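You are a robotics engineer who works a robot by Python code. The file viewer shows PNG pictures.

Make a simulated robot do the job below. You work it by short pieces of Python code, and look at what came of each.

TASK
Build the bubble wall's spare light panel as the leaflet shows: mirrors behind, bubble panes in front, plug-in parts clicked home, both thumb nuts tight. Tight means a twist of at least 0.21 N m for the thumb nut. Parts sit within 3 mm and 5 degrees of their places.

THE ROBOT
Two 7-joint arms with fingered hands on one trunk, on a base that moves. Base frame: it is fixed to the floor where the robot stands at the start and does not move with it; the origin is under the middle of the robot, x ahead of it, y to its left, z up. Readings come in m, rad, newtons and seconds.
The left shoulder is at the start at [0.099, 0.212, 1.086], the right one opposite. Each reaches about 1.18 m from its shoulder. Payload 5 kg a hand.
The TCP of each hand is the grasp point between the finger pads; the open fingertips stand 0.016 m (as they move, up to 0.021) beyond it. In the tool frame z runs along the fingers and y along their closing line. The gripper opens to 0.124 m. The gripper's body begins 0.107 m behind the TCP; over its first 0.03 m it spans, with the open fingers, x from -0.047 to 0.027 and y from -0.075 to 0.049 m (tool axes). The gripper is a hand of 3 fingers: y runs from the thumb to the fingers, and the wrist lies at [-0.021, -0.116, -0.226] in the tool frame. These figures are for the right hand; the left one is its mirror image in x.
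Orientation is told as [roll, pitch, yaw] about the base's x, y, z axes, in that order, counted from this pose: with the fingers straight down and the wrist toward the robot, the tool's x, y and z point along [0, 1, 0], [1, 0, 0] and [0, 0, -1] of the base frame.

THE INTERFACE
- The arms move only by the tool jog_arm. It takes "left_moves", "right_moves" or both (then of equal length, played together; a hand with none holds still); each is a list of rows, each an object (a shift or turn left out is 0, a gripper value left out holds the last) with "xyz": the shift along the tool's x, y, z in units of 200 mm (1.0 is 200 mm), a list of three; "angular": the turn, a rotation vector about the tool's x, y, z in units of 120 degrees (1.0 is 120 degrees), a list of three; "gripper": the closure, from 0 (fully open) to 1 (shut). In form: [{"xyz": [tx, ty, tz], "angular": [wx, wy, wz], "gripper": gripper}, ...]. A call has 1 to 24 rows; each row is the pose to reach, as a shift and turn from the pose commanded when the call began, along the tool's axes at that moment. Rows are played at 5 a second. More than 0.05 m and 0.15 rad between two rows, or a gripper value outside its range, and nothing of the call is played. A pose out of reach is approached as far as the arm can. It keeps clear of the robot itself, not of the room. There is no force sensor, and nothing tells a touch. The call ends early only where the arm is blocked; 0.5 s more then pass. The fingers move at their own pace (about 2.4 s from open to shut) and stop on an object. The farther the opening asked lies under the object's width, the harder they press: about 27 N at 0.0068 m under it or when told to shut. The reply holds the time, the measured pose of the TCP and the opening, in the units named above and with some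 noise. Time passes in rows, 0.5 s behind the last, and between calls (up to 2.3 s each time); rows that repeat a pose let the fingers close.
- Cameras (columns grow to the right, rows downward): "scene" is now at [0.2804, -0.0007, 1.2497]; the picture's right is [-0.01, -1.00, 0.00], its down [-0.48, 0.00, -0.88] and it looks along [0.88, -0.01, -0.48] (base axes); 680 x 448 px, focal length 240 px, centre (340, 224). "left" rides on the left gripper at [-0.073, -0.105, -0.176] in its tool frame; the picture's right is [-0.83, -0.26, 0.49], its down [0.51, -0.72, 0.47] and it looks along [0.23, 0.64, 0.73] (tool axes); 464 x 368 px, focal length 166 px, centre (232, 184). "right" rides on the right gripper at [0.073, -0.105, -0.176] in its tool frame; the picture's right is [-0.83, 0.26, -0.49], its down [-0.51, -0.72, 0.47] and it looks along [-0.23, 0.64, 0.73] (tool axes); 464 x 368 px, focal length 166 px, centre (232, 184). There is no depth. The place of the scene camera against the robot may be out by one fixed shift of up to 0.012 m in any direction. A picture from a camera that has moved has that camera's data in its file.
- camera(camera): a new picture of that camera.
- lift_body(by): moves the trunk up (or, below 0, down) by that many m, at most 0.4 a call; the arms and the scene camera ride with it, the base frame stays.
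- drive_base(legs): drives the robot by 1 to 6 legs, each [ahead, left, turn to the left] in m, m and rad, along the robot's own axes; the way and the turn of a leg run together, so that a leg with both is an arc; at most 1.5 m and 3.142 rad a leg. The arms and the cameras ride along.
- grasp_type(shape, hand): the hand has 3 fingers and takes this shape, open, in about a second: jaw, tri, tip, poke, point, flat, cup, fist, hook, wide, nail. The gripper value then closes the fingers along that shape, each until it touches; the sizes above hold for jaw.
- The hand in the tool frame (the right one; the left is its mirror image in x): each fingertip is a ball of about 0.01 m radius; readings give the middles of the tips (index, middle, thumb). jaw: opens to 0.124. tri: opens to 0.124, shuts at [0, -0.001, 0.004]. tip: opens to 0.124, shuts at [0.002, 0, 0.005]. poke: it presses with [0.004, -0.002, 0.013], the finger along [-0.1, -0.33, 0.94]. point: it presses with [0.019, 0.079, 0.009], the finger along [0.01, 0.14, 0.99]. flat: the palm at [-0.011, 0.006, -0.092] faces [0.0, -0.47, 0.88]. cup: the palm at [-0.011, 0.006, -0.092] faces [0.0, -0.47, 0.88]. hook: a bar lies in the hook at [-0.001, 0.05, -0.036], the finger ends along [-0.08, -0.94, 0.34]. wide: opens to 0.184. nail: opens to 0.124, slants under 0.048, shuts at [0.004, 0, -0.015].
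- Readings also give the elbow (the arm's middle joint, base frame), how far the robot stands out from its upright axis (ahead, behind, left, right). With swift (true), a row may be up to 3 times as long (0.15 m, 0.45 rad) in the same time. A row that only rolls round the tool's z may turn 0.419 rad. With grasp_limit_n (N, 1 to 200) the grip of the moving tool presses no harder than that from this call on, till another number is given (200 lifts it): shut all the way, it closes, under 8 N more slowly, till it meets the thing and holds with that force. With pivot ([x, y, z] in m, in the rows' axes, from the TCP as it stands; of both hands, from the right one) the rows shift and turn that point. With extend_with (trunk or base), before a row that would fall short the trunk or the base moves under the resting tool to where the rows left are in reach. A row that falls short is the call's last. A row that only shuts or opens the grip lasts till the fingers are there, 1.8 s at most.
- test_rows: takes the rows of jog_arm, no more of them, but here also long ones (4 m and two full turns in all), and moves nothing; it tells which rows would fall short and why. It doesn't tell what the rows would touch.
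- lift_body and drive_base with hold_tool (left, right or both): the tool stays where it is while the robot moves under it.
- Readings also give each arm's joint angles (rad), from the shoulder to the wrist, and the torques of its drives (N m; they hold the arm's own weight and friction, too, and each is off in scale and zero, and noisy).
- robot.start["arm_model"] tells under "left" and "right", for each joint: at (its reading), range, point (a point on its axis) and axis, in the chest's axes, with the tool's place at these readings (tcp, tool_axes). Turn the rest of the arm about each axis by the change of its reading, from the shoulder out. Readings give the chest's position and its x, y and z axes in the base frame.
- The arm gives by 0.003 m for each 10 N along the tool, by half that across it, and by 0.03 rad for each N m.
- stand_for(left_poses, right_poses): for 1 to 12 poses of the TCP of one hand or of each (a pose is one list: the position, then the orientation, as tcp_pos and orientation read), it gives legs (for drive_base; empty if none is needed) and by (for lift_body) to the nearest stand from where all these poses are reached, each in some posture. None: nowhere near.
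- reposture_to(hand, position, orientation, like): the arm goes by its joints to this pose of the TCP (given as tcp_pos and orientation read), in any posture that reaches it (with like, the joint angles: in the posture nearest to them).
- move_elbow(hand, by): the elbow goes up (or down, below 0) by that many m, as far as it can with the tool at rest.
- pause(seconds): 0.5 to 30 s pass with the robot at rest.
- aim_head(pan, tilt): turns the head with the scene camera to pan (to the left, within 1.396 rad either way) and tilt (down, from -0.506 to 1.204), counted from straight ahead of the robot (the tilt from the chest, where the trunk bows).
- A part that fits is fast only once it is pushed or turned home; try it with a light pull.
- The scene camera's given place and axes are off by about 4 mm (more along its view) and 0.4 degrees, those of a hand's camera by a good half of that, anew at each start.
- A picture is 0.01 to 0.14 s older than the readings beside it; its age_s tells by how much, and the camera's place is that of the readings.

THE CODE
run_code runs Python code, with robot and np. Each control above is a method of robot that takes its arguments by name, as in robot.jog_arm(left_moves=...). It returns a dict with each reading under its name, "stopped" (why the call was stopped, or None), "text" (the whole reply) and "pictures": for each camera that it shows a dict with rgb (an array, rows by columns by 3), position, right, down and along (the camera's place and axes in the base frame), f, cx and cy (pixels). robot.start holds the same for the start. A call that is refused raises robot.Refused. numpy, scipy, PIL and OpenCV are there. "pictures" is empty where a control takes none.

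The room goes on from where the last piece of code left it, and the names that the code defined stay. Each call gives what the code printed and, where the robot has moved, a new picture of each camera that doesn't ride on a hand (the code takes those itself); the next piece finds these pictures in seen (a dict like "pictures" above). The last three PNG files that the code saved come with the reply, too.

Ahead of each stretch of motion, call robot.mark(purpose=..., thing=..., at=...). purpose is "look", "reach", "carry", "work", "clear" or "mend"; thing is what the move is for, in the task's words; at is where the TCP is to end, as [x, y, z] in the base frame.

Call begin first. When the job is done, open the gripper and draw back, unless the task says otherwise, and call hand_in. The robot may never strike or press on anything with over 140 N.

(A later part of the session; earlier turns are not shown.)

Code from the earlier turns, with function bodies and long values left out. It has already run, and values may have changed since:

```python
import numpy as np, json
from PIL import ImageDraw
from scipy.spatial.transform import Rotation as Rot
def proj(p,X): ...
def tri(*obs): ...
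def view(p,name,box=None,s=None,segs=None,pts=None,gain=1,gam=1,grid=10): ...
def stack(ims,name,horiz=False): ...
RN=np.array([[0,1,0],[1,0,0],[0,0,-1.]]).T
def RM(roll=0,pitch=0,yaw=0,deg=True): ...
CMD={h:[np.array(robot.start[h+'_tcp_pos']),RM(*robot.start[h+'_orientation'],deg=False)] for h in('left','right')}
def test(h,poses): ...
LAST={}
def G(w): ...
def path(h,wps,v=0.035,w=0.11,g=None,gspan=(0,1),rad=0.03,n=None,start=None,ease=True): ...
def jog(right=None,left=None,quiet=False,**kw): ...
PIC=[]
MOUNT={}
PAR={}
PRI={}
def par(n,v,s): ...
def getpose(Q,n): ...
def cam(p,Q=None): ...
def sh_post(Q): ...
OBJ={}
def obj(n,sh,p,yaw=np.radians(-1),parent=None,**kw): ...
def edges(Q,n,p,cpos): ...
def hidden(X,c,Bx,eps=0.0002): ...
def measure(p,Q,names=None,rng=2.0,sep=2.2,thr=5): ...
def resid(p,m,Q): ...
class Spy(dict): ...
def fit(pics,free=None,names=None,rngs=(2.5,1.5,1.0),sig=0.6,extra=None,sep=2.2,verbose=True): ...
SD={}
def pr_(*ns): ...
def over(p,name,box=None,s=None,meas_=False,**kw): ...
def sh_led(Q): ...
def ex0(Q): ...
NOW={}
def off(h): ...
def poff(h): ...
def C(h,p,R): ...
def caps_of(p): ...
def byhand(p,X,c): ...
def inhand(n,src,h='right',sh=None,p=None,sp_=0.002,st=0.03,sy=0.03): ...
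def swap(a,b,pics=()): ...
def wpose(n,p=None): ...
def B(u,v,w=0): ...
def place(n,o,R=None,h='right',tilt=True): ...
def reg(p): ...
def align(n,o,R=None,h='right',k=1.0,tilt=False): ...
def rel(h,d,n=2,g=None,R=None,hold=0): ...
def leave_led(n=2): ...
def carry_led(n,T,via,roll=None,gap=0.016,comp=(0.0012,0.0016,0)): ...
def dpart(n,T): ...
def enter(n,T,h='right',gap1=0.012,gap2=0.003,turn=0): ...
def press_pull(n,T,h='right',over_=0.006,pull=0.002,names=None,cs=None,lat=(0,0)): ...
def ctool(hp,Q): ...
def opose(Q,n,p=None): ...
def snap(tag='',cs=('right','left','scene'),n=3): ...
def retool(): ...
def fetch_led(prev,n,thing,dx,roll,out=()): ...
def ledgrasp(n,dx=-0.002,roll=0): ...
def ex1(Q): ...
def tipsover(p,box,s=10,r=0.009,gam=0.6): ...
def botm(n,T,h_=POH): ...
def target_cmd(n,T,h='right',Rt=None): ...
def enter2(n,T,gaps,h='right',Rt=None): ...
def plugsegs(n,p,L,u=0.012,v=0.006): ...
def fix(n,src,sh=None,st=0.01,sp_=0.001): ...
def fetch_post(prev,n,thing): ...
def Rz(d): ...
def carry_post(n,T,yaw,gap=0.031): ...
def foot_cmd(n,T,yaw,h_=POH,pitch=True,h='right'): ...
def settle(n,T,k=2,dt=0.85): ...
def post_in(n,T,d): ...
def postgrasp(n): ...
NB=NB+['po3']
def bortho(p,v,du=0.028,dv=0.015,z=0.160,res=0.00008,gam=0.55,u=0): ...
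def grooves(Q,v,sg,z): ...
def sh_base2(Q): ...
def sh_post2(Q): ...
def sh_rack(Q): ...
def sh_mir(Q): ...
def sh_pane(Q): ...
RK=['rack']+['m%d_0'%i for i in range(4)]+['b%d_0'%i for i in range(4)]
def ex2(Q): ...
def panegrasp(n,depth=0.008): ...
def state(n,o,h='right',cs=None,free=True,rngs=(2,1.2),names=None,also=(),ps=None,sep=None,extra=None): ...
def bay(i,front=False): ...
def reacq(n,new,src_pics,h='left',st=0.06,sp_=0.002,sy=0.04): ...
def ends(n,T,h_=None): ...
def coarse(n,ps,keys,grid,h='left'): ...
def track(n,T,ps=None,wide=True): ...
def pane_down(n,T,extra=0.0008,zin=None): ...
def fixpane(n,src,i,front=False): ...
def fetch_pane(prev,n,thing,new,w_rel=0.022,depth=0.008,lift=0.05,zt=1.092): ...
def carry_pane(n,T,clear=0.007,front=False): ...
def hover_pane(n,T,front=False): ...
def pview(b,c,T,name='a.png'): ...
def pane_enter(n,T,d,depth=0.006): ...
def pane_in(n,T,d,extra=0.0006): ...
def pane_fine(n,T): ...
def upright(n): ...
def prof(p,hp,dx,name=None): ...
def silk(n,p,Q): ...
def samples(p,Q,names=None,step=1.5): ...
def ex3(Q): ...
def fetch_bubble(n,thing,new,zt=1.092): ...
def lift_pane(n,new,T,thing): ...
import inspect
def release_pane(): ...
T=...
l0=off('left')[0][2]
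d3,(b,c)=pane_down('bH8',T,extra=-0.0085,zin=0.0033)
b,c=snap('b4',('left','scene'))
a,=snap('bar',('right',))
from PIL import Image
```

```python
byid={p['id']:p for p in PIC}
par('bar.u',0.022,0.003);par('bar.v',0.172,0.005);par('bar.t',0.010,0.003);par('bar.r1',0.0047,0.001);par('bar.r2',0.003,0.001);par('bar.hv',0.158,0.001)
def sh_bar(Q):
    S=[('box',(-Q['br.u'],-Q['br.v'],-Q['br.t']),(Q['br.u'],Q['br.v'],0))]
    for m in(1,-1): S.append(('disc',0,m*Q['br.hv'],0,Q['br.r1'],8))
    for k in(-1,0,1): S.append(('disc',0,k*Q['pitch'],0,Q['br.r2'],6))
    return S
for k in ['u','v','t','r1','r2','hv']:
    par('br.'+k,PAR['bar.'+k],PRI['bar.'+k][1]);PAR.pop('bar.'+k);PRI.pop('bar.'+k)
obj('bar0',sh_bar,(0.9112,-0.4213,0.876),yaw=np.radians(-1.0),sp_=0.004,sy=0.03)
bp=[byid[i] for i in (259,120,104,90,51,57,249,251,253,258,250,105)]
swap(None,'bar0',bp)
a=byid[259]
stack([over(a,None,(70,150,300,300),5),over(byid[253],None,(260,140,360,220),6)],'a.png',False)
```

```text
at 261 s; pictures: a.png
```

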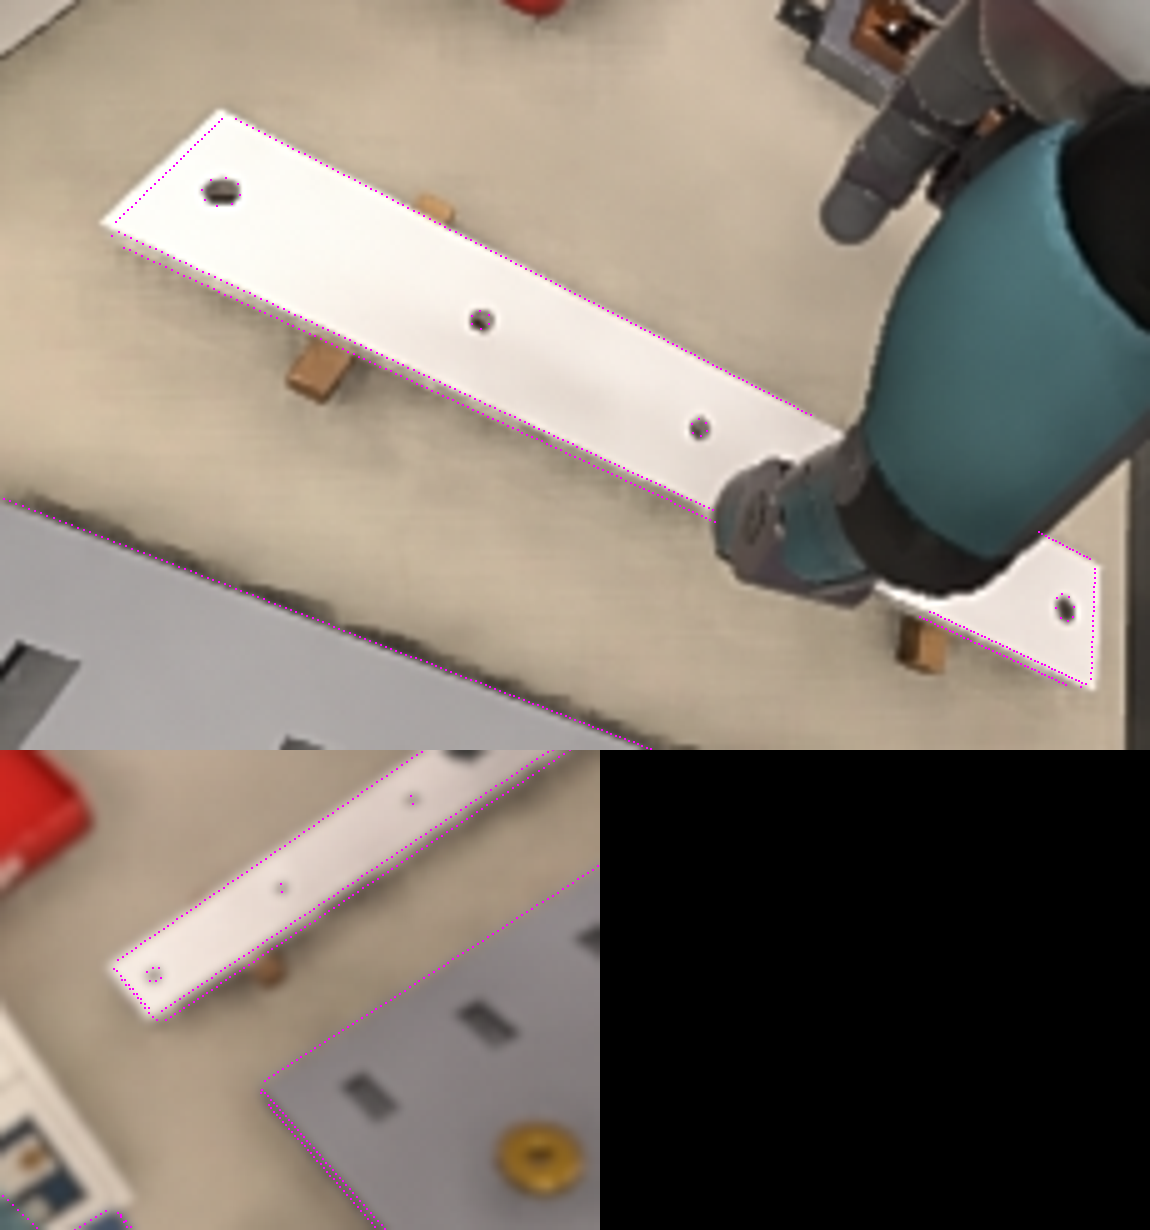

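```python
PAR['br.v']=0.175
fit(bp,free=['bar0','br']+['pic%d'%p['id'] for p in bp],names=['bar0','tray','base'],rngs=(2.5,1.5,1.0),sep=1.2)
pr_('bar0');print({k:(round(PAR[k]*1000,2),round(SD[k]*1000,2)) for k in PAR if k.startswith('br.')})
# distance of pictures to the small parts
for nm_,X in (('nutL',(0.729,-0.327,0.88)),('nutR',(0.7247,-0.526,0.88)),('drv',(0.79,-0.487,0.88)),('knob',(0.785,-0.54,0.88))):
    L=[]
    for p in PIC:
        c=cam(p);z=(np.array(X)-c['position'])@c['along']
        if z>0.03:
            u=proj(c,X)[0];H,W=p['rgb'].shape[:2]
            if 10<u[0]<W-10 and 10<u[1]<H-10 and not byhand(p,np.array([X]),c['position'])[0]: L.append((round(z/c['f']*1000,2),p['id'],p['cam'][0]))
    print(nm_,sorted(L)[:12])
```

```text
[('r259', 693, 0.18), ('r120', 684, 0.15), ('r104', 703, 0.19), ('r90', 721, 0.16), ('r51', 877, 0.21), ('r57', 865, 0.21), ('l249', 605, 0.26), ('l251', 566, 0.32), ('l253', 558, 0.25), ('s258', 1230, 0.2), ('s250', 1213, 0.19), ('s105', 1323, 0.19)]
bar0 x=911.73(0.26) y=-421.63(0.21) z=875.10(0.33) c=-1.19(0.06)
{'br.u': (np.float64(22.0), np.float64(0.12)), 'br.v': (np.float64(175.25), np.float64(0.29)), 'br.t': (np.float64(9.74), np.float64(0.36)), 'br.r1': (np.float64(4.55), np.float64(0.16)), 'br.r2': (np.float64(4.04), np.float64(0.18)), 'br.hv': (np.float64(158.63), np.float64(0.3))}
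nutL [(np.float64(1.32), 19, 'r'), (np.float64(1.45), 31, 'r'), (np.float64(1.5), 104, 'r'), (np.float64(1.54), 41, 'r'), (np.float64(1.55), 175, 'l'), (np.float64(1.58), 90, 'r'), (np.float64(1.59), 187, 'l'), (np.float64(1.64), 225, 'l'), (np.float64(1.65), 51, 'r'), (np.float64(1.65), 53, 'r'), (np.float64(1.66), 57, 'r'), (np.float64(1.73), 47, 'r')]
nutR [(np.float64(1.78), 104, 'r'), (np.float64(1.8), 257, 'l'), (np.float64(1.85), 90, 'r'), (np.float64(1.93), 51, 'r'), (np.float64(1.93), 53, 'r'), (np.float64(1.94), 57, 'r'), (np.float64(2.07), 47, 'r'), (np.float64(2.07), 49, 'r'), (np.float64(2.1), 45, 'r'), (np.float64(2.15), 43, 'r'), (np.float64(2.17), 55, 'r'), (np.float64(2.18), 3, 'r')]
drv [(np.float64(1.27), 120, 'r'), (np.float64(1.27), 259, 'r'), (np.float64(1.61), 187, 'l'), (np.float64(1.79), 19, 'r'), (np.float64(1.9), 243, 'l'), (np.float64(2.01), 255, 'l'), (np.float64(2.04), 90, 'r'), (np.float64(2.1), 257, 'l'), (np.float64(2.12), 51, 'r'), (np.float64(2.12), 53, 'r'), (np.float64(2.14), 57, 'r'), (np.float64(2.19), 173, 'l')]
knob [(np.float64(1.85), 19, 'r'), (np.float64(1.94), 255, 'l'), (np.float64(2.03), 104, 'r'), (np.float64(2.03), 257, 'l'), (np.float64(2.1), 90, 'r'), (np.float64(2.18), 51, 'r'), (np.float64(2.18), 53, 'r'), (np.float64(2.2), 57, 'r'), (np.float64(2.22), 181, 'l'), (np.float64(2.33), 47, 'r'), (np.float64(2.33), 49, 'r'), (np.float64(2.36), 45, 'r')]
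at 261 s; pictures: none, as the robot has not moved
```

```python
def crop(i,X,w=22,s=10,gam=0.8,ov=False):
    p=byid[i];u=proj(cam(p),X)[0];box=(int(u[0])-w,int(u[1])-w,int(u[0])+w,int(u[1])+w)
    im=(over(p,None,box,s,gam=gam) if ov else view(p,'tmp_.jpg',box,s,grid=0,gam=gam));ImageDraw.Draw(im).text((2,2),str(i),fill=(255,0,255));return im
def grid(rows,name):
    ims=[stack(r,'tmp_.jpg',True) or Image.open('tmp_.jpg').copy() for r in rows] if False else None
    W=max(sum(i.width for i in r) for r in rows);H=sum(max(i.height for i in r) for r in rows);o=Image.new('RGB',(W,H));y=0
    for r in rows:
        x=0
        for i in r: o.paste(i,(x,y));x+=i.width
        y+=max(i.height for i in r)
    o.save(name)
NL=(0.729,-0.327,0.878);NR=(0.7247,-0.526,0.878);DK=(0.788,-0.505,0.885)
grid([[crop(i,NL,18,10) for i in (19,31,104,175)],[crop(i,NR,18,10) for i in (104,257,90,105)],[crop(i,DK,36,5) for i in (259,19,104,257)]],'a.png')
lf=[p for p in PIC if p['cam']=='left' and p['id'] in (249,235,219)]
p=byid[235];Image.fromarray(p['rgb']).crop((200,110,340,250)).resize((1120,1120),Image.LANCZOS).save('b.png')
```

```text
at 261 s; pictures: a.png, b.png
```

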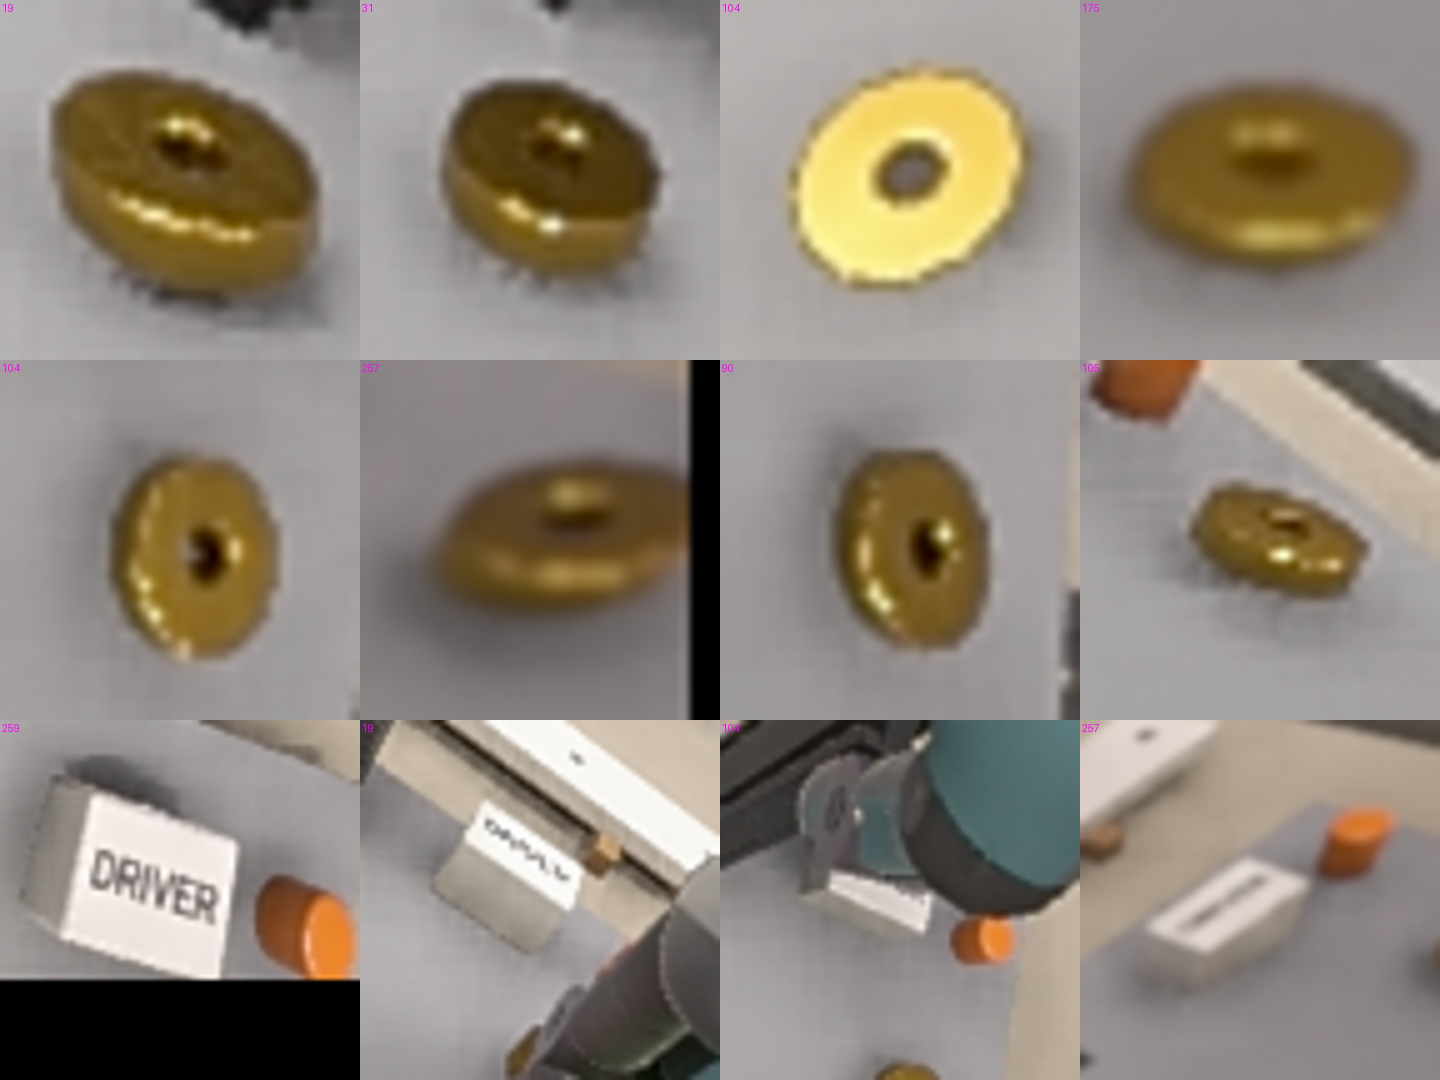

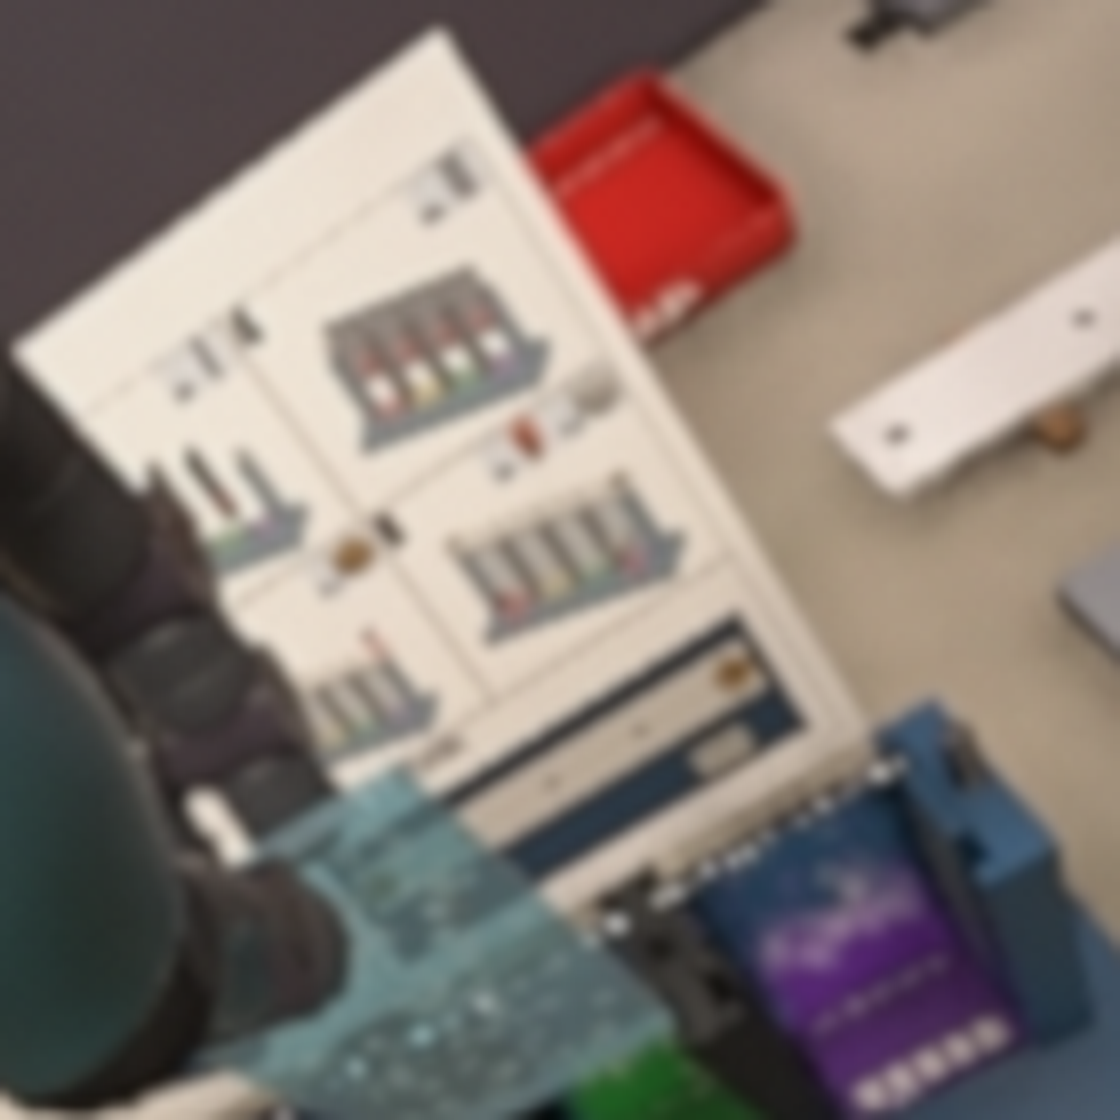

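```python
_edges0=edges
def edges(Q,n,p,cpos):
    Eg,Bx=_edges0(Q,n,p,cpos);ex=[]
    S=[s for s in OBJ[n][0](Q) if s[0]=='arc']
    if S:
        o,R=opose(Q,n,p);c=R.T@(cpos-o)
        for s_ in S:
            u,v,z,r=s_[1:5];d=np.array([c[0]-u,c[1]-v]);a=np.arctan2(d[1],d[0]);b=np.arccos(min(1,r/np.linalg.norm(d))) if np.linalg.norm(d)>r*1.05 else 0.05
            N=6;an=np.linspace(a-b,a+b,N+1);r2=r*(1+(b/N)**2/3);V=[(u+r2*np.cos(t),v+r2*np.sin(t),z) for t in an];ex+=[(V[i],V[i+1]) for i in range(N)]
        Eg=np.concatenate([Eg,np.array(ex,float)@R.T+o])
    return Eg,Bx
par('nt.r',0.015,0.002);par('nt.h',0.010,0.002);par('nt.i',0.0045,0.001)
def sh_nut(Q): return [('cyl',0,0,-Q['nt.h'],0,Q['nt.r']),('disc',0,0,0,Q['nt.r'],14),('arc',0,0,-Q['nt.h'],Q['nt.r'])]
par('kn.r',0.009,0.002);par('kn.h',0.020,0.003)
def sh_knob(Q): return [('cyl',0,0,-Q['kn.h'],0,Q['kn.r']),('disc',0,0,0,Q['kn.r'],10),('arc',0,0,-Q['kn.h'],Q['kn.r'])]
par('dv.u',0.015,0.003);par('dv.v',0.022,0.003);par('dv.h',0.022,0.003)
def sh_drv(Q): return [('box',(-Q['dv.u'],-Q['dv.v'],-Q['dv.h']),(Q['dv.u'],Q['dv.v'],0))]
obj('nutA0',sh_nut,(0.729,-0.327,0.8795),sp_=0.004,sy=1e-5);obj('nutB0',sh_nut,(0.7247,-0.526,0.8795),sp_=0.004,sy=1e-5)
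obj('knob0',sh_knob,(0.785,-0.54,0.889),sp_=0.005,sy=1e-5);obj('drv0',sh_drv,(0.79,-0.487,0.891),sp_=0.005,sy=0.03)
sp=[byid[i] for i in (19,31,104,175,257,90,105,259,120,51,187,255,258,41)]
for n in('nutA0','nutB0','knob0','drv0','bar0'): swap(None,n,sp)
def g3():
    grid([[crop(i,NL,18,10,ov=True) for i in (19,31,104,175)],[crop(i,NR,18,10,ov=True) for i in (104,257,90,105)],[crop(i,DK,36,5,ov=True) for i in (259,19,90,257)]],'a.png')
g3()
```

```text
at 261 s; pictures: a.png
```

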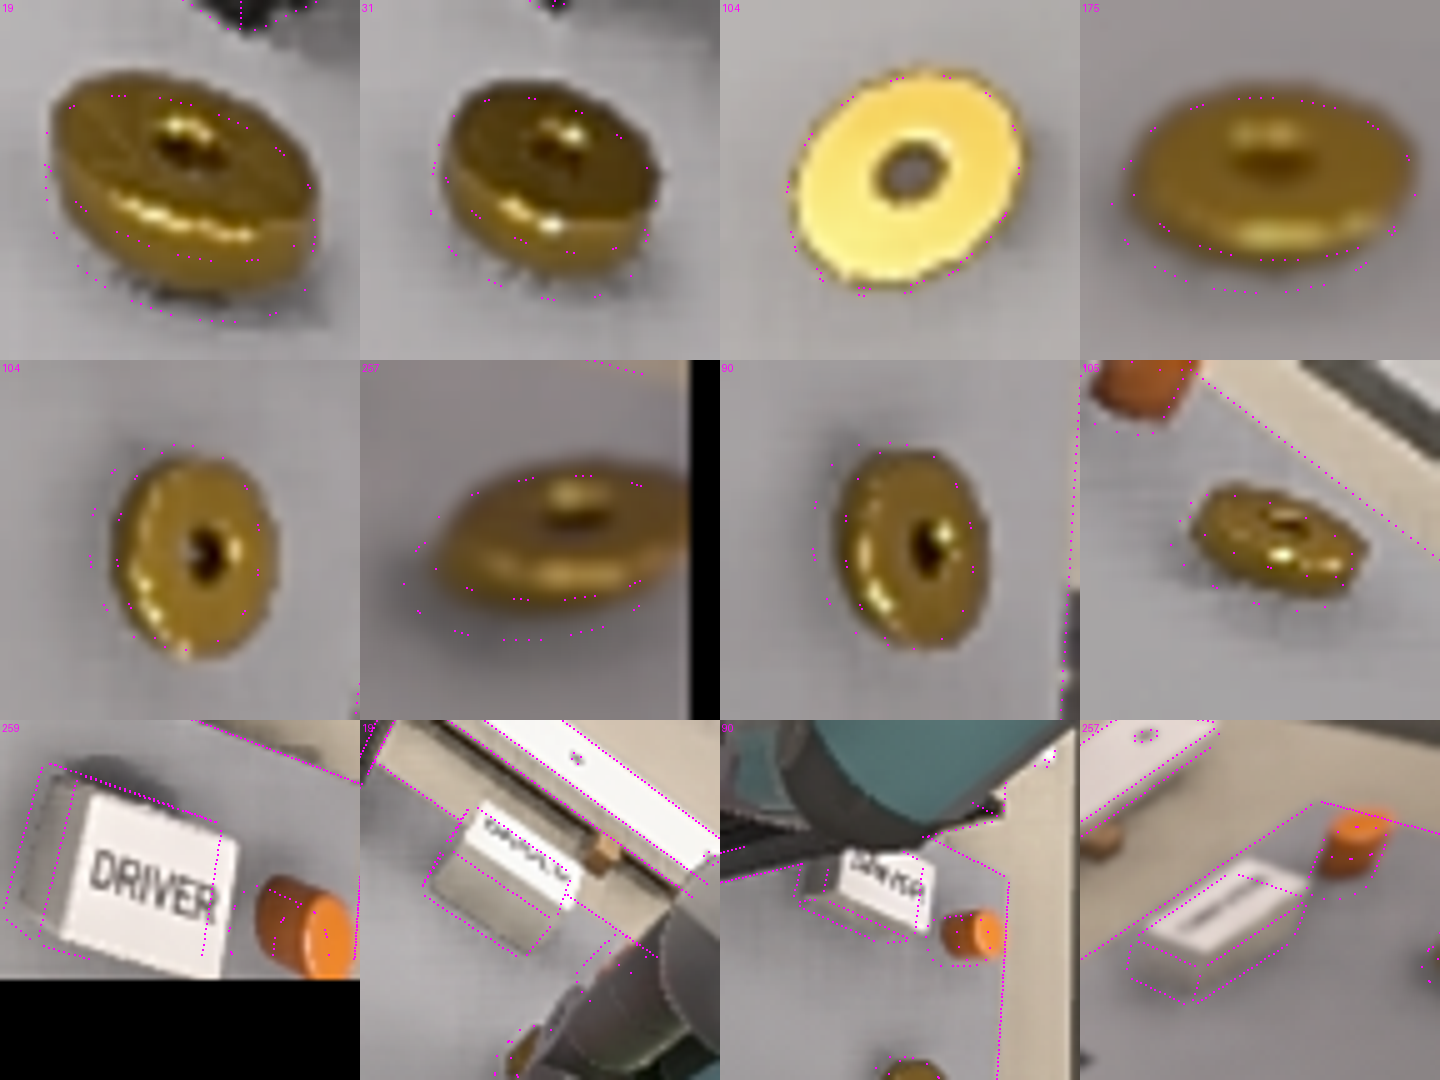

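```python
def px(i,X,w,s,xy):
    u=proj(cam(byid[i]),X)[0];return np.array([int(u[0])-w+xy[0]/s,int(u[1])-w+xy[1]/s])
# driver top corners
print(tri((cam(byid[259]),px(259,DK,36,5,(92,75))),(cam(byid[19]),px(19,DK,36,5,(123,80))),(cam(byid[257]),px(257,DK,36,5,(63,205)))))
print(tri((cam(byid[259]),px(259,DK,36,5,(62,216))),(cam(byid[19]),px(19,DK,36,5,(103,120))),(cam(byid[257]),px(257,DK,36,5,(117,233)))))
print(tri((cam(byid[259]),px(259,DK,36,5,(238,122))),(cam(byid[257]),px(257,DK,36,5,(172,136)))))
print('knob',tri((cam(byid[259]),px(259,DK,36,5,(329,220))),(cam(byid[90]),px(90,DK,36,5,(267,213))),(cam(byid[257]),px(257,DK,36,5,(287,107)))))
for n in('nutA0','nutB0'): par(n+'.z',0.883,0.004)
```

```text
(array([ 0.8032, -0.4676,  0.8968]), [array([ 0.3, -0.5]), array([ 0.1, -0.3]), array([0.3, 0.4])])
(array([ 0.7791, -0.4676,  0.8952]), [array([-0.3, -1.3]), array([ 0.1, -0.4]), array([ 0.9, -0. ])])
(array([ 0.8021, -0.5124,  0.8964]), [array([0.9, 0.7]), array([-0.7,  0.5])])
knob (array([ 0.7892, -0.5493,  0.8874]), [array([-0.2, -0.4]), array([0.4, 0.7]), array([-0.8,  0.2])])
at 261 s; pictures: none, as the robot has not moved
```

```python
par('dv.u',0.013,0.003);par('dv.v',0.0225,0.003);par('dv.h',0.026,0.003);par('kn.h',0.018,0.003)
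obj('drv0',sh_drv,(0.7905,-0.490,0.896),sp_=0.004,sy=0.03);obj('knob0',sh_knob,(0.789,-0.549,0.8874),sp_=0.004,sy=1e-5)
fit(sp,free=['nutA0','nutB0','knob0','drv0','nt','kn','dv']+['pic%d'%p['id'] for p in sp],names=['nutA0','nutB0','knob0','drv0','tray','bar0'],rngs=(2.5,1.5,1.0),sep=1.2)
for n in('nutA0','nutB0','knob0','drv0'): pr_(n)
print({k:(round(PAR[k]*1000,2),round(SD.get(k,0)*1000,2)) for k in PAR if k[:3] in('nt.','kn.','dv.')});g3()
```

```text
[('r19', 816, 0.13), ('r31', 635, 0.11), ('r104', 567, 0.21), ('l175', 671, 0.17), ('l257', 644, 0.24), ('r90', 476, 0.24), ('s105', 710, 0.18), ('r259', 779, 0.19), ('r120', 770, 0.16), ('r51', 429, 0.19), ('l187', 882, 0.2), ('l255', 743, 0.21), ('s258', 769, 0.17), ('r41', 477, 0.15)]
nutA0 x=729.63(0.19) y=-327.00(0.14) z=883.00(0.26)
nutB0 x=723.98(0.26) y=-527.56(0.43) z=882.82(0.46)
knob0 x=789.20(0.22) y=-547.60(0.39) z=890.11(0.44)
drv0 x=790.12(0.14) y=-489.33(0.21) z=896.06(0.25) c=-1.17(0.37)
{'nt.r': (np.float64(14.91), np.float64(0.08)), 'nt.h': (np.float64(9.44), np.float64(0.29)), 'nt.i': (np.float64(4.5), np.float64(1.0)), 'kn.r': (np.float64(8.62), np.float64(0.13)), 'kn.h': (np.float64(19.31), np.float64(0.93)), 'dv.u': (np.float64(12.66), np.float64(0.1)), 'dv.v': (np.float64(21.68), np.float64(0.13)), 'dv.h': (np.float64(26.0), np.float64(3.0))}
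at 261 s; pictures: a.png
```

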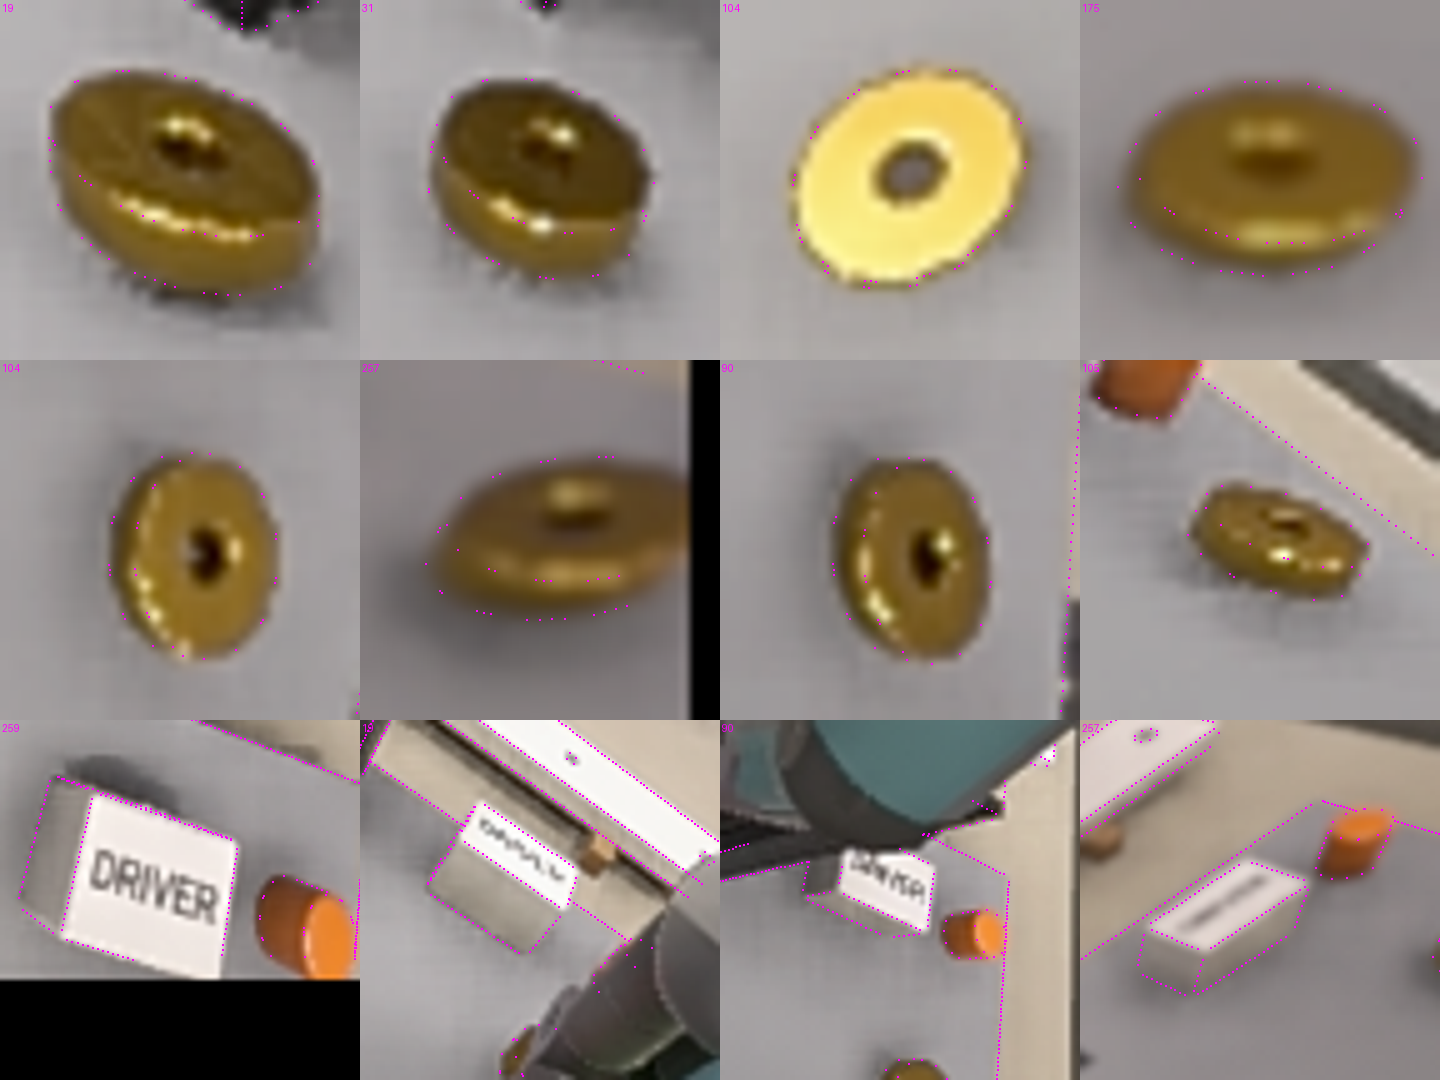

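```python
retool();poff('right');poff('left')
def camat(h,p,R):
    m=MOUNT[h];Rc=R@m[1];return dict(position=p+R@m[0],right=Rc[:,0],down=Rc[:,1],along=Rc[:,2],f=166,cx=232,cy=184)
SL=B(0,0.158,0.187);SR=B(0,-0.158,0.187)
for pk,Rk in (((0.72,0.39,1.06),RM(0,-15,-45)),((0.73,0.37,1.06),RM(0,-10,-50)),((0.73,0.38,1.04),RM(0,-20,-45))):
    c=camat('left',np.array(pk),Rk);print(c['position'],np.array(pk)+Rk@[0.021,-0.116,-0.226],proj(c,[SL,SR,B(0,0,0.17),B(-0.053,0.12,0.02),B(-0.053,-0.12,0.02)]).round(0).tolist(),((SL-c['position'])@c['along']).round(3))
p0,R0_=CMD['left'];pk=np.array((0.72,0.39,1.06));Rk=RM(0,-15,-45)
LP=path('left',[(np.r_[p0[:2],1.105],R0_,0.025),(np.r_[0.69,0.16,1.115],RM(0,-7,-25),0.05),(pk,Rk)],v=0.042)
print(len(LP),test('left',LP))
```

```text
right actual [ 913.73 -419.85  959.81] eul [ 0.25  0.1  -1.23] act-cmd [ 3.23 -1.35 -0.19] [ 0.25  0.09 -0.07]
left actual [ 706.34 -134.52 1059.28] eul [-0.58 -1.21 -6.77] act-cmd [-0.28 -0.13  0.37] [-0.01  0.09 -0.  ]
[0.5652 0.443  1.2017] [0.6143 0.5254 1.2483] [[293.0, 107.0], [337.0, 37.0], [321.0, 74.0], [346.0, 156.0], [366.0, 97.0]] 0.314
[0.5887 0.4265 1.2139] [0.6474 0.5011 1.2624] [[282.0, 107.0], [317.0, 34.0], [304.0, 72.0], [333.0, 153.0], [346.0, 94.0]] 0.304
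[0.5668 0.4414 1.1683] [0.6131 0.5266 1.2127] [[295.0, 105.0], [341.0, 42.0], [325.0, 75.0], [354.0, 159.0], [375.0, 101.0]] 0.301
16 every row is in reach
left fingertips at the last pose, as now bent (base frame): [[0.725, 0.373, 1.059], [0.741, 0.39, 1.06], [0.708, 0.401, 1.052]]
at 261 s; pictures: scene
```

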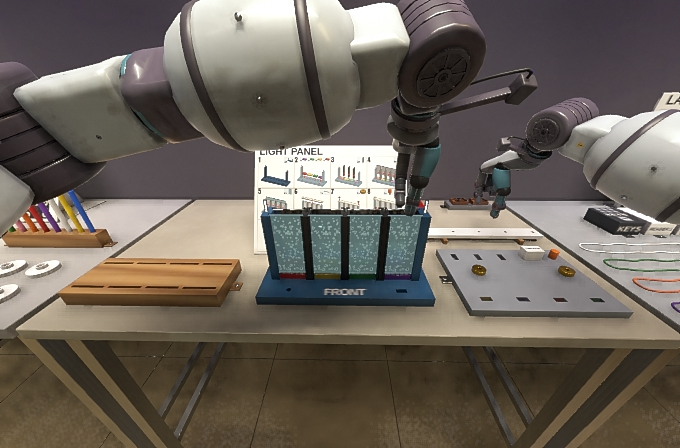

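```python
p0,R0_=CMD['left'];pk=np.array((0.745,0.345,1.05));Rk=RM(0,-10,-45)
LP=path('left',[(np.r_[p0[:2],1.108],R0_,0.025),(np.r_[0.70,0.19,1.115],RM(0,-6,-28),0.05),(pk,Rk)],v=0.042,g=(G(0.012),G(0.04)),gspan=(0.2,0.8))
robot.mark(purpose='clear',thing='bubble pane',at=pk.tolist())
jog(left=LP)
OR=np.array([0.0022,-0.0004,0.0])
o,Rb_=getpose(PAR,'bar0');gp=o+[0,0,-0.0006]-OR
robot.mark(purpose='reach',thing='top bar',at=(gp+OR).tolist())
LAST['r']=robot.grasp_type(shape='jaw',hand='right')
Rg=Rb_@RN
pr=path('right',[(gp+[0,0,0.012],Rg)],v=0.022,g=(G(0.11),G(0.06)))
jog(right=pr)
a,b,c=snap('bar pre')
state('bar0',o,'right',free=False,names=['bar0','tray','drv0','knob0','base'],ps=[a,c],sep=1.2)
stack([over(a,None,(20,100,320,330),4)],'a.png',True);over(b,'b.png',(200,0,420,220),5)
```

```text
L t=264.0 pos [ 746.   347.6 1049.2] err [ 1.   2.6 -0.8] rot err [-0.06  0.26 -0.19] open 0.0409 tips [[-8.1, 29.2, 5.4], [15.5, 29.5, 4.3], [-0.7, -30.9, 3.0]] 
R t=266.4 pos [ 911.1 -421.6  885.7] err [ 1.6 -0.4 -0.8] rot err [ 0.17 -0.   -0.12] open 0.0649 tips [[8.6, 40.2, 6.0], [-16.3, 43.0, 4.9], [-0.3, -44.4, 3.7]] 
[('r260', 783, 0.18), ('s262', 1264, 0.19)]
part-place [0. 0. 0.] turn [ 0.    0.   -0.03]
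bar0 x=911.73(0.26) y=-421.63(0.21) z=875.10(0.33) c=-1.19(0.06)
right actual [ 911.19 -421.42  886.38] eul [ 0.24 -0.02 -1.18] act-cmd [ 1.67 -0.19 -0.13] [ 0.24 -0.03  0.02]
at 266 s; pictures: scene, a.png, b.png
```

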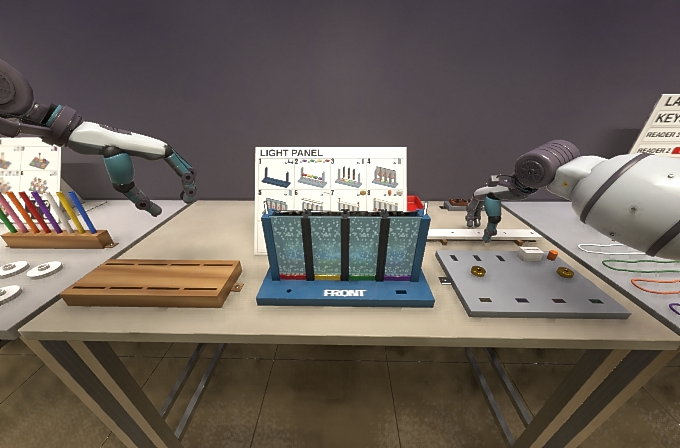

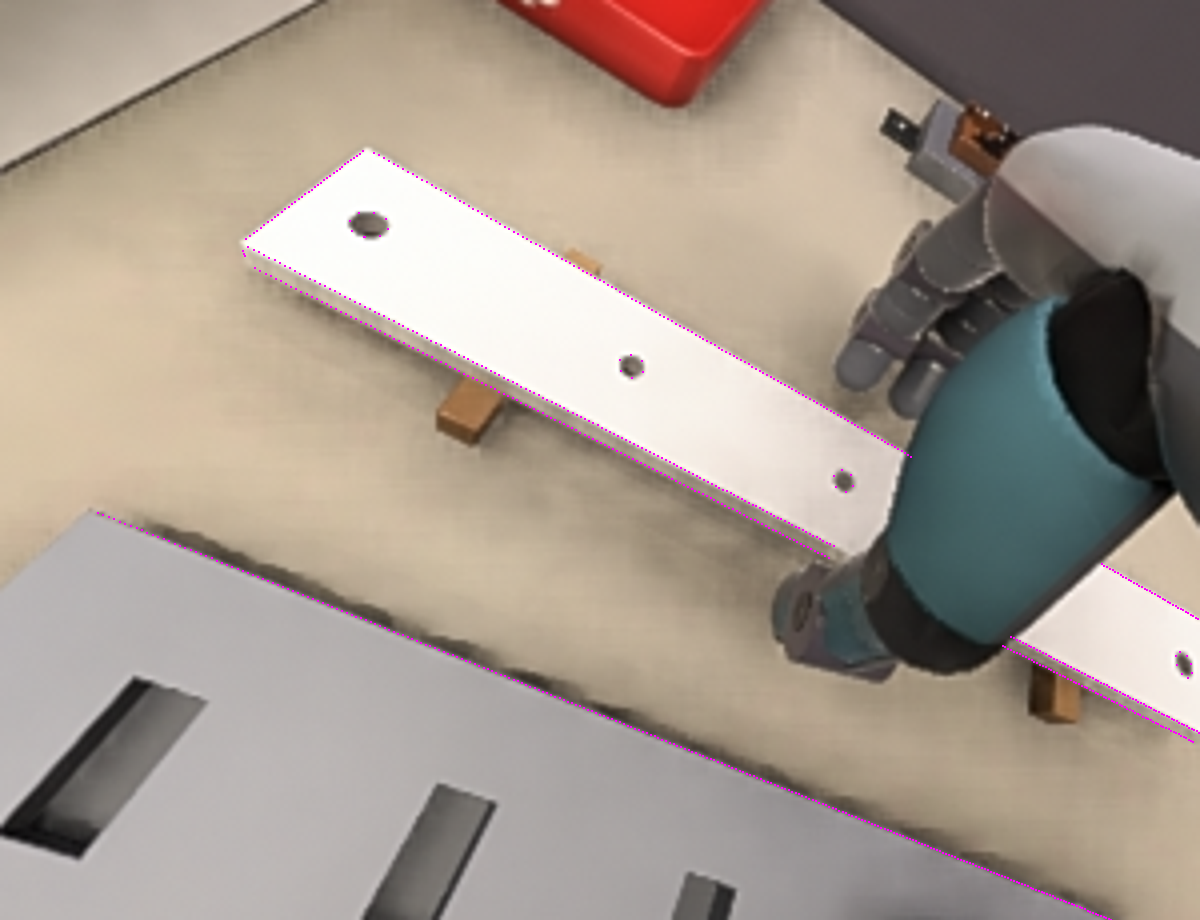

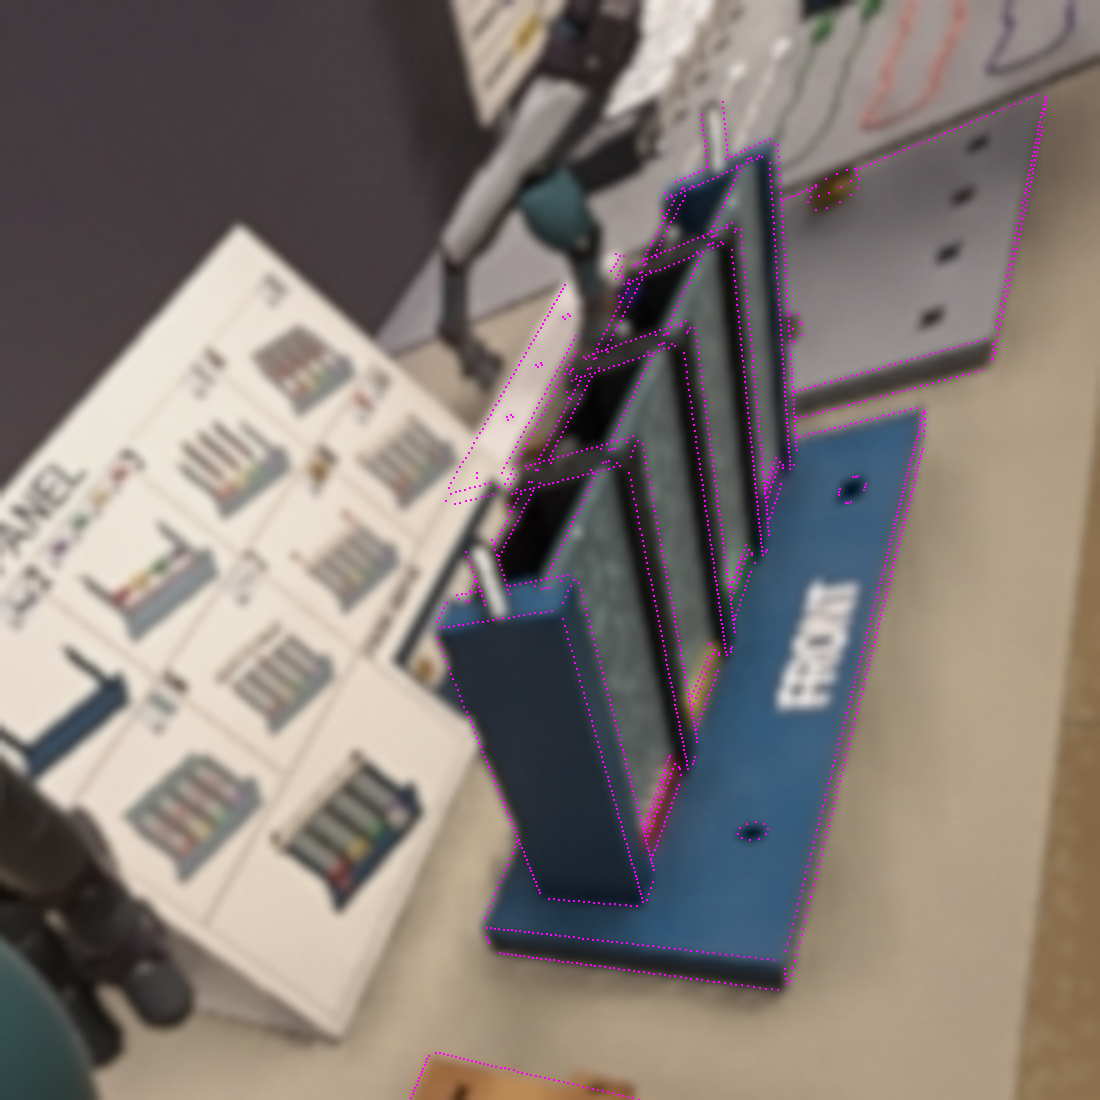

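```python
p0,R0_=CMD['right'];q=p0+[0.0012,-0.0002,-0.0121];Rg=Rot.from_rotvec(np.radians([-0.2,0,0])).as_matrix()@R0_
jog(right=[(p0+[0.0008,0,-0.008],Rg,G(0.056)),(q,Rg,G(0.052)),(q,Rg,1.0)])
a,b,c=snap('bar held')
inhand('barH','bar0',h='right',st=0.03,sy=0.03,sp_=0.0015);swap('bar0','barH',[a,b,c])
state('barH',getpose(PAR,'bar0')[0],'right',names=['barH','tray','drv0','knob0','base'],ps=[a,c],sep=1.2)
stack([over(a,None,(20,100,360,330),4)],'a.png',True)
```

```text
R t=268.5 pos [ 912.2 -421.   874.7] err [1.5 0.4 0.3] rot err [-0.03 -0.05 -0.01] open 0.0383 tips [[9.0, 28.3, 4.8], [-16.2, 27.8, 5.3], [0.9, -30.0, 3.3]] 
[('r263', 780, 0.19), ('s265', 1261, 0.19)]
part-place [-0.79  0.34  0.27] turn [-0.11  0.14 -0.62]
barH x=-1.35(0.19) y=-0.12(0.28) z=1.65(0.26) a=0.16(0.14) b=0.07(0.59) c=-0.58(0.10)
right actual [ 912.29 -421.19  873.72] eul [-0.27  0.08 -1.21] act-cmd [ 1.56  0.24 -0.68] [-0.07  0.08 -0.01]
at 268 s; pictures: scene, a.png
```

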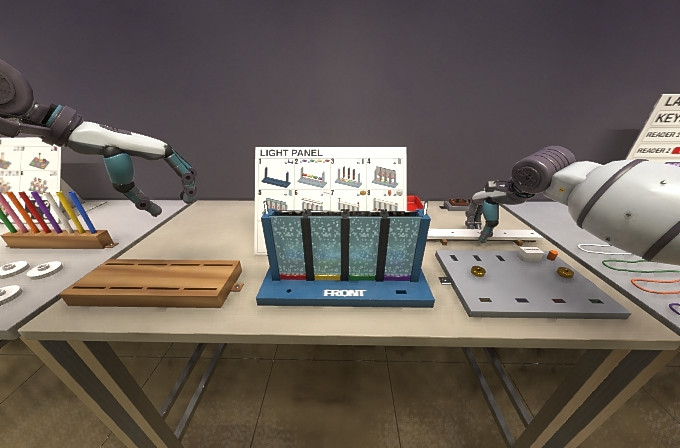

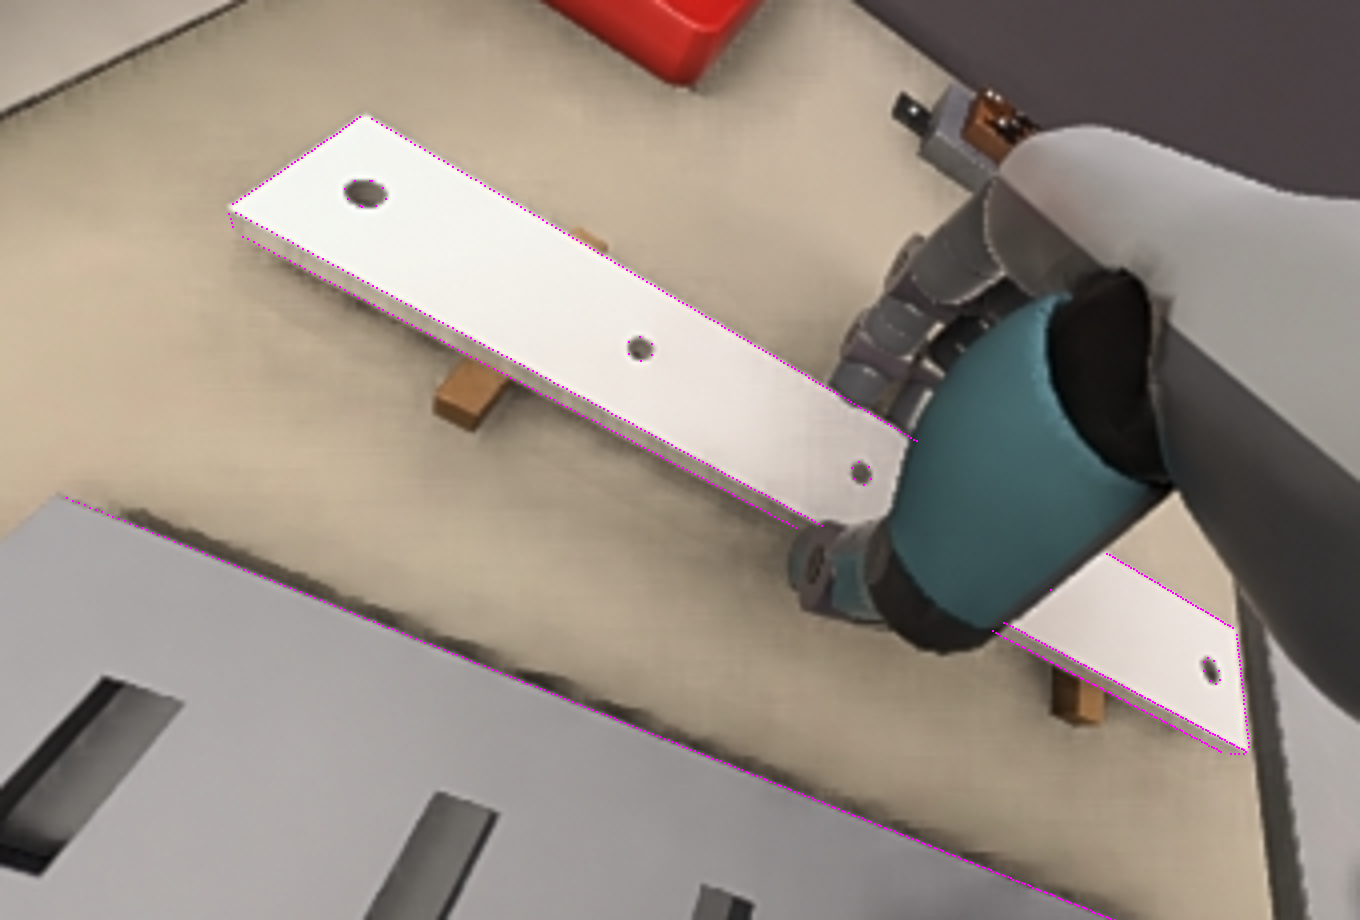

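```python
T=B(0,0,0.170)
tp,tR=place('barH',T+[0,0,0.027+0.006],h='right');tp=tp-[0.0012,0.0003,0]
robot.mark(purpose='carry',thing='top bar',at=place('barH',T,h='right')[0].tolist())
p0,R0_=CMD['right']
pr=path('right',[(p0+[0,0,0.05],R0_,0.025),((0.745,-0.40,1.102),tR,0.045),((tp[0],tp[1]-0.008,1.098),tR,0.012),(tp,tR)],v=0.036)
print(len(pr),test('right',pr[:24]))
jog(right=pr+[pr[-1]])
def bar_state(n,ps=None,rngs=(2.5,1.6,1.2)):
    ps=ps or snap(n,('right','left','scene'))
    state(n,T,'right',names=[n]+NB+['b1','b2','b3','b4','tray'],ps=ps,rngs=rngs,sep=1.3)
    w,R=opose(PAR,n,NOW);o,Rb=getpose(PAR,'base');out=[]
    for m in(1,-1): out.append(Rb.T@(w+R@[0,m*0.158,-PAR['br.t']]-o)-[0,m*0.158,0.187])
    print('holes (underside) vs stud tops (left,right)',np.round(out[0]*1000,2),np.round(out[1]*1000,2));return np.array(out),ps
def bview(ps):
    a,b,c=ps
    grid([[over(a,None,(70,130,370,340),4)],],'a.png');grid([[over(b,None,(270,0,380,150),6),over(c,None,(245,170,445,240),4)]],'b.png')
ps=snap('barH2',('right','left','scene'));reacq('barH','barH2',ps,h='right',st=0.04,sp_=0.001,sy=0.03)
e,ps=bar_state('barH2',ps);bview(ps)
```

```text
21 every row is in reach
right fingertips at the last pose, as now bent (base frame): [[0.751, -0.004, 1.072], [0.752, -0.029, 1.072], [0.693, -0.012, 1.074]]
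R t=273.0 pos [ 723.9  -13.3 1077.1] err [ 2.3 -0.2  0.5] rot err [ 0.22 -0.28  0.24] open 0.0371 tips [[9.0, 28.3, 4.8], [-15.2, 28.6, 5.6], [0.1, -29.8, 2.9]] 
[('r266', 1219, 0.2), ('l267', 999, 0.39), ('s268', 1765, 0.22)]
part-place [ 0.96  0.01 32.39] turn [-0.02 -0.39  1.03]
barH2 x=-1.44(0.16) y=-0.05(0.18) z=1.26(0.19) a=0.01(0.07) b=-0.03(0.44) c=0.25(0.08)
right actual [ 723.89  -12.89 1076.44] eul [-0.03 -0.36 -0.38] act-cmd [ 2.25  0.23 -0.21] [ 0.13 -0.29  0.21]
holes (underside) vs stud tops (left,right) [-1.82 -0.02  5.59] [3.87 0.04 5.71]
at 273 s; pictures: scene, a.png, b.png
```

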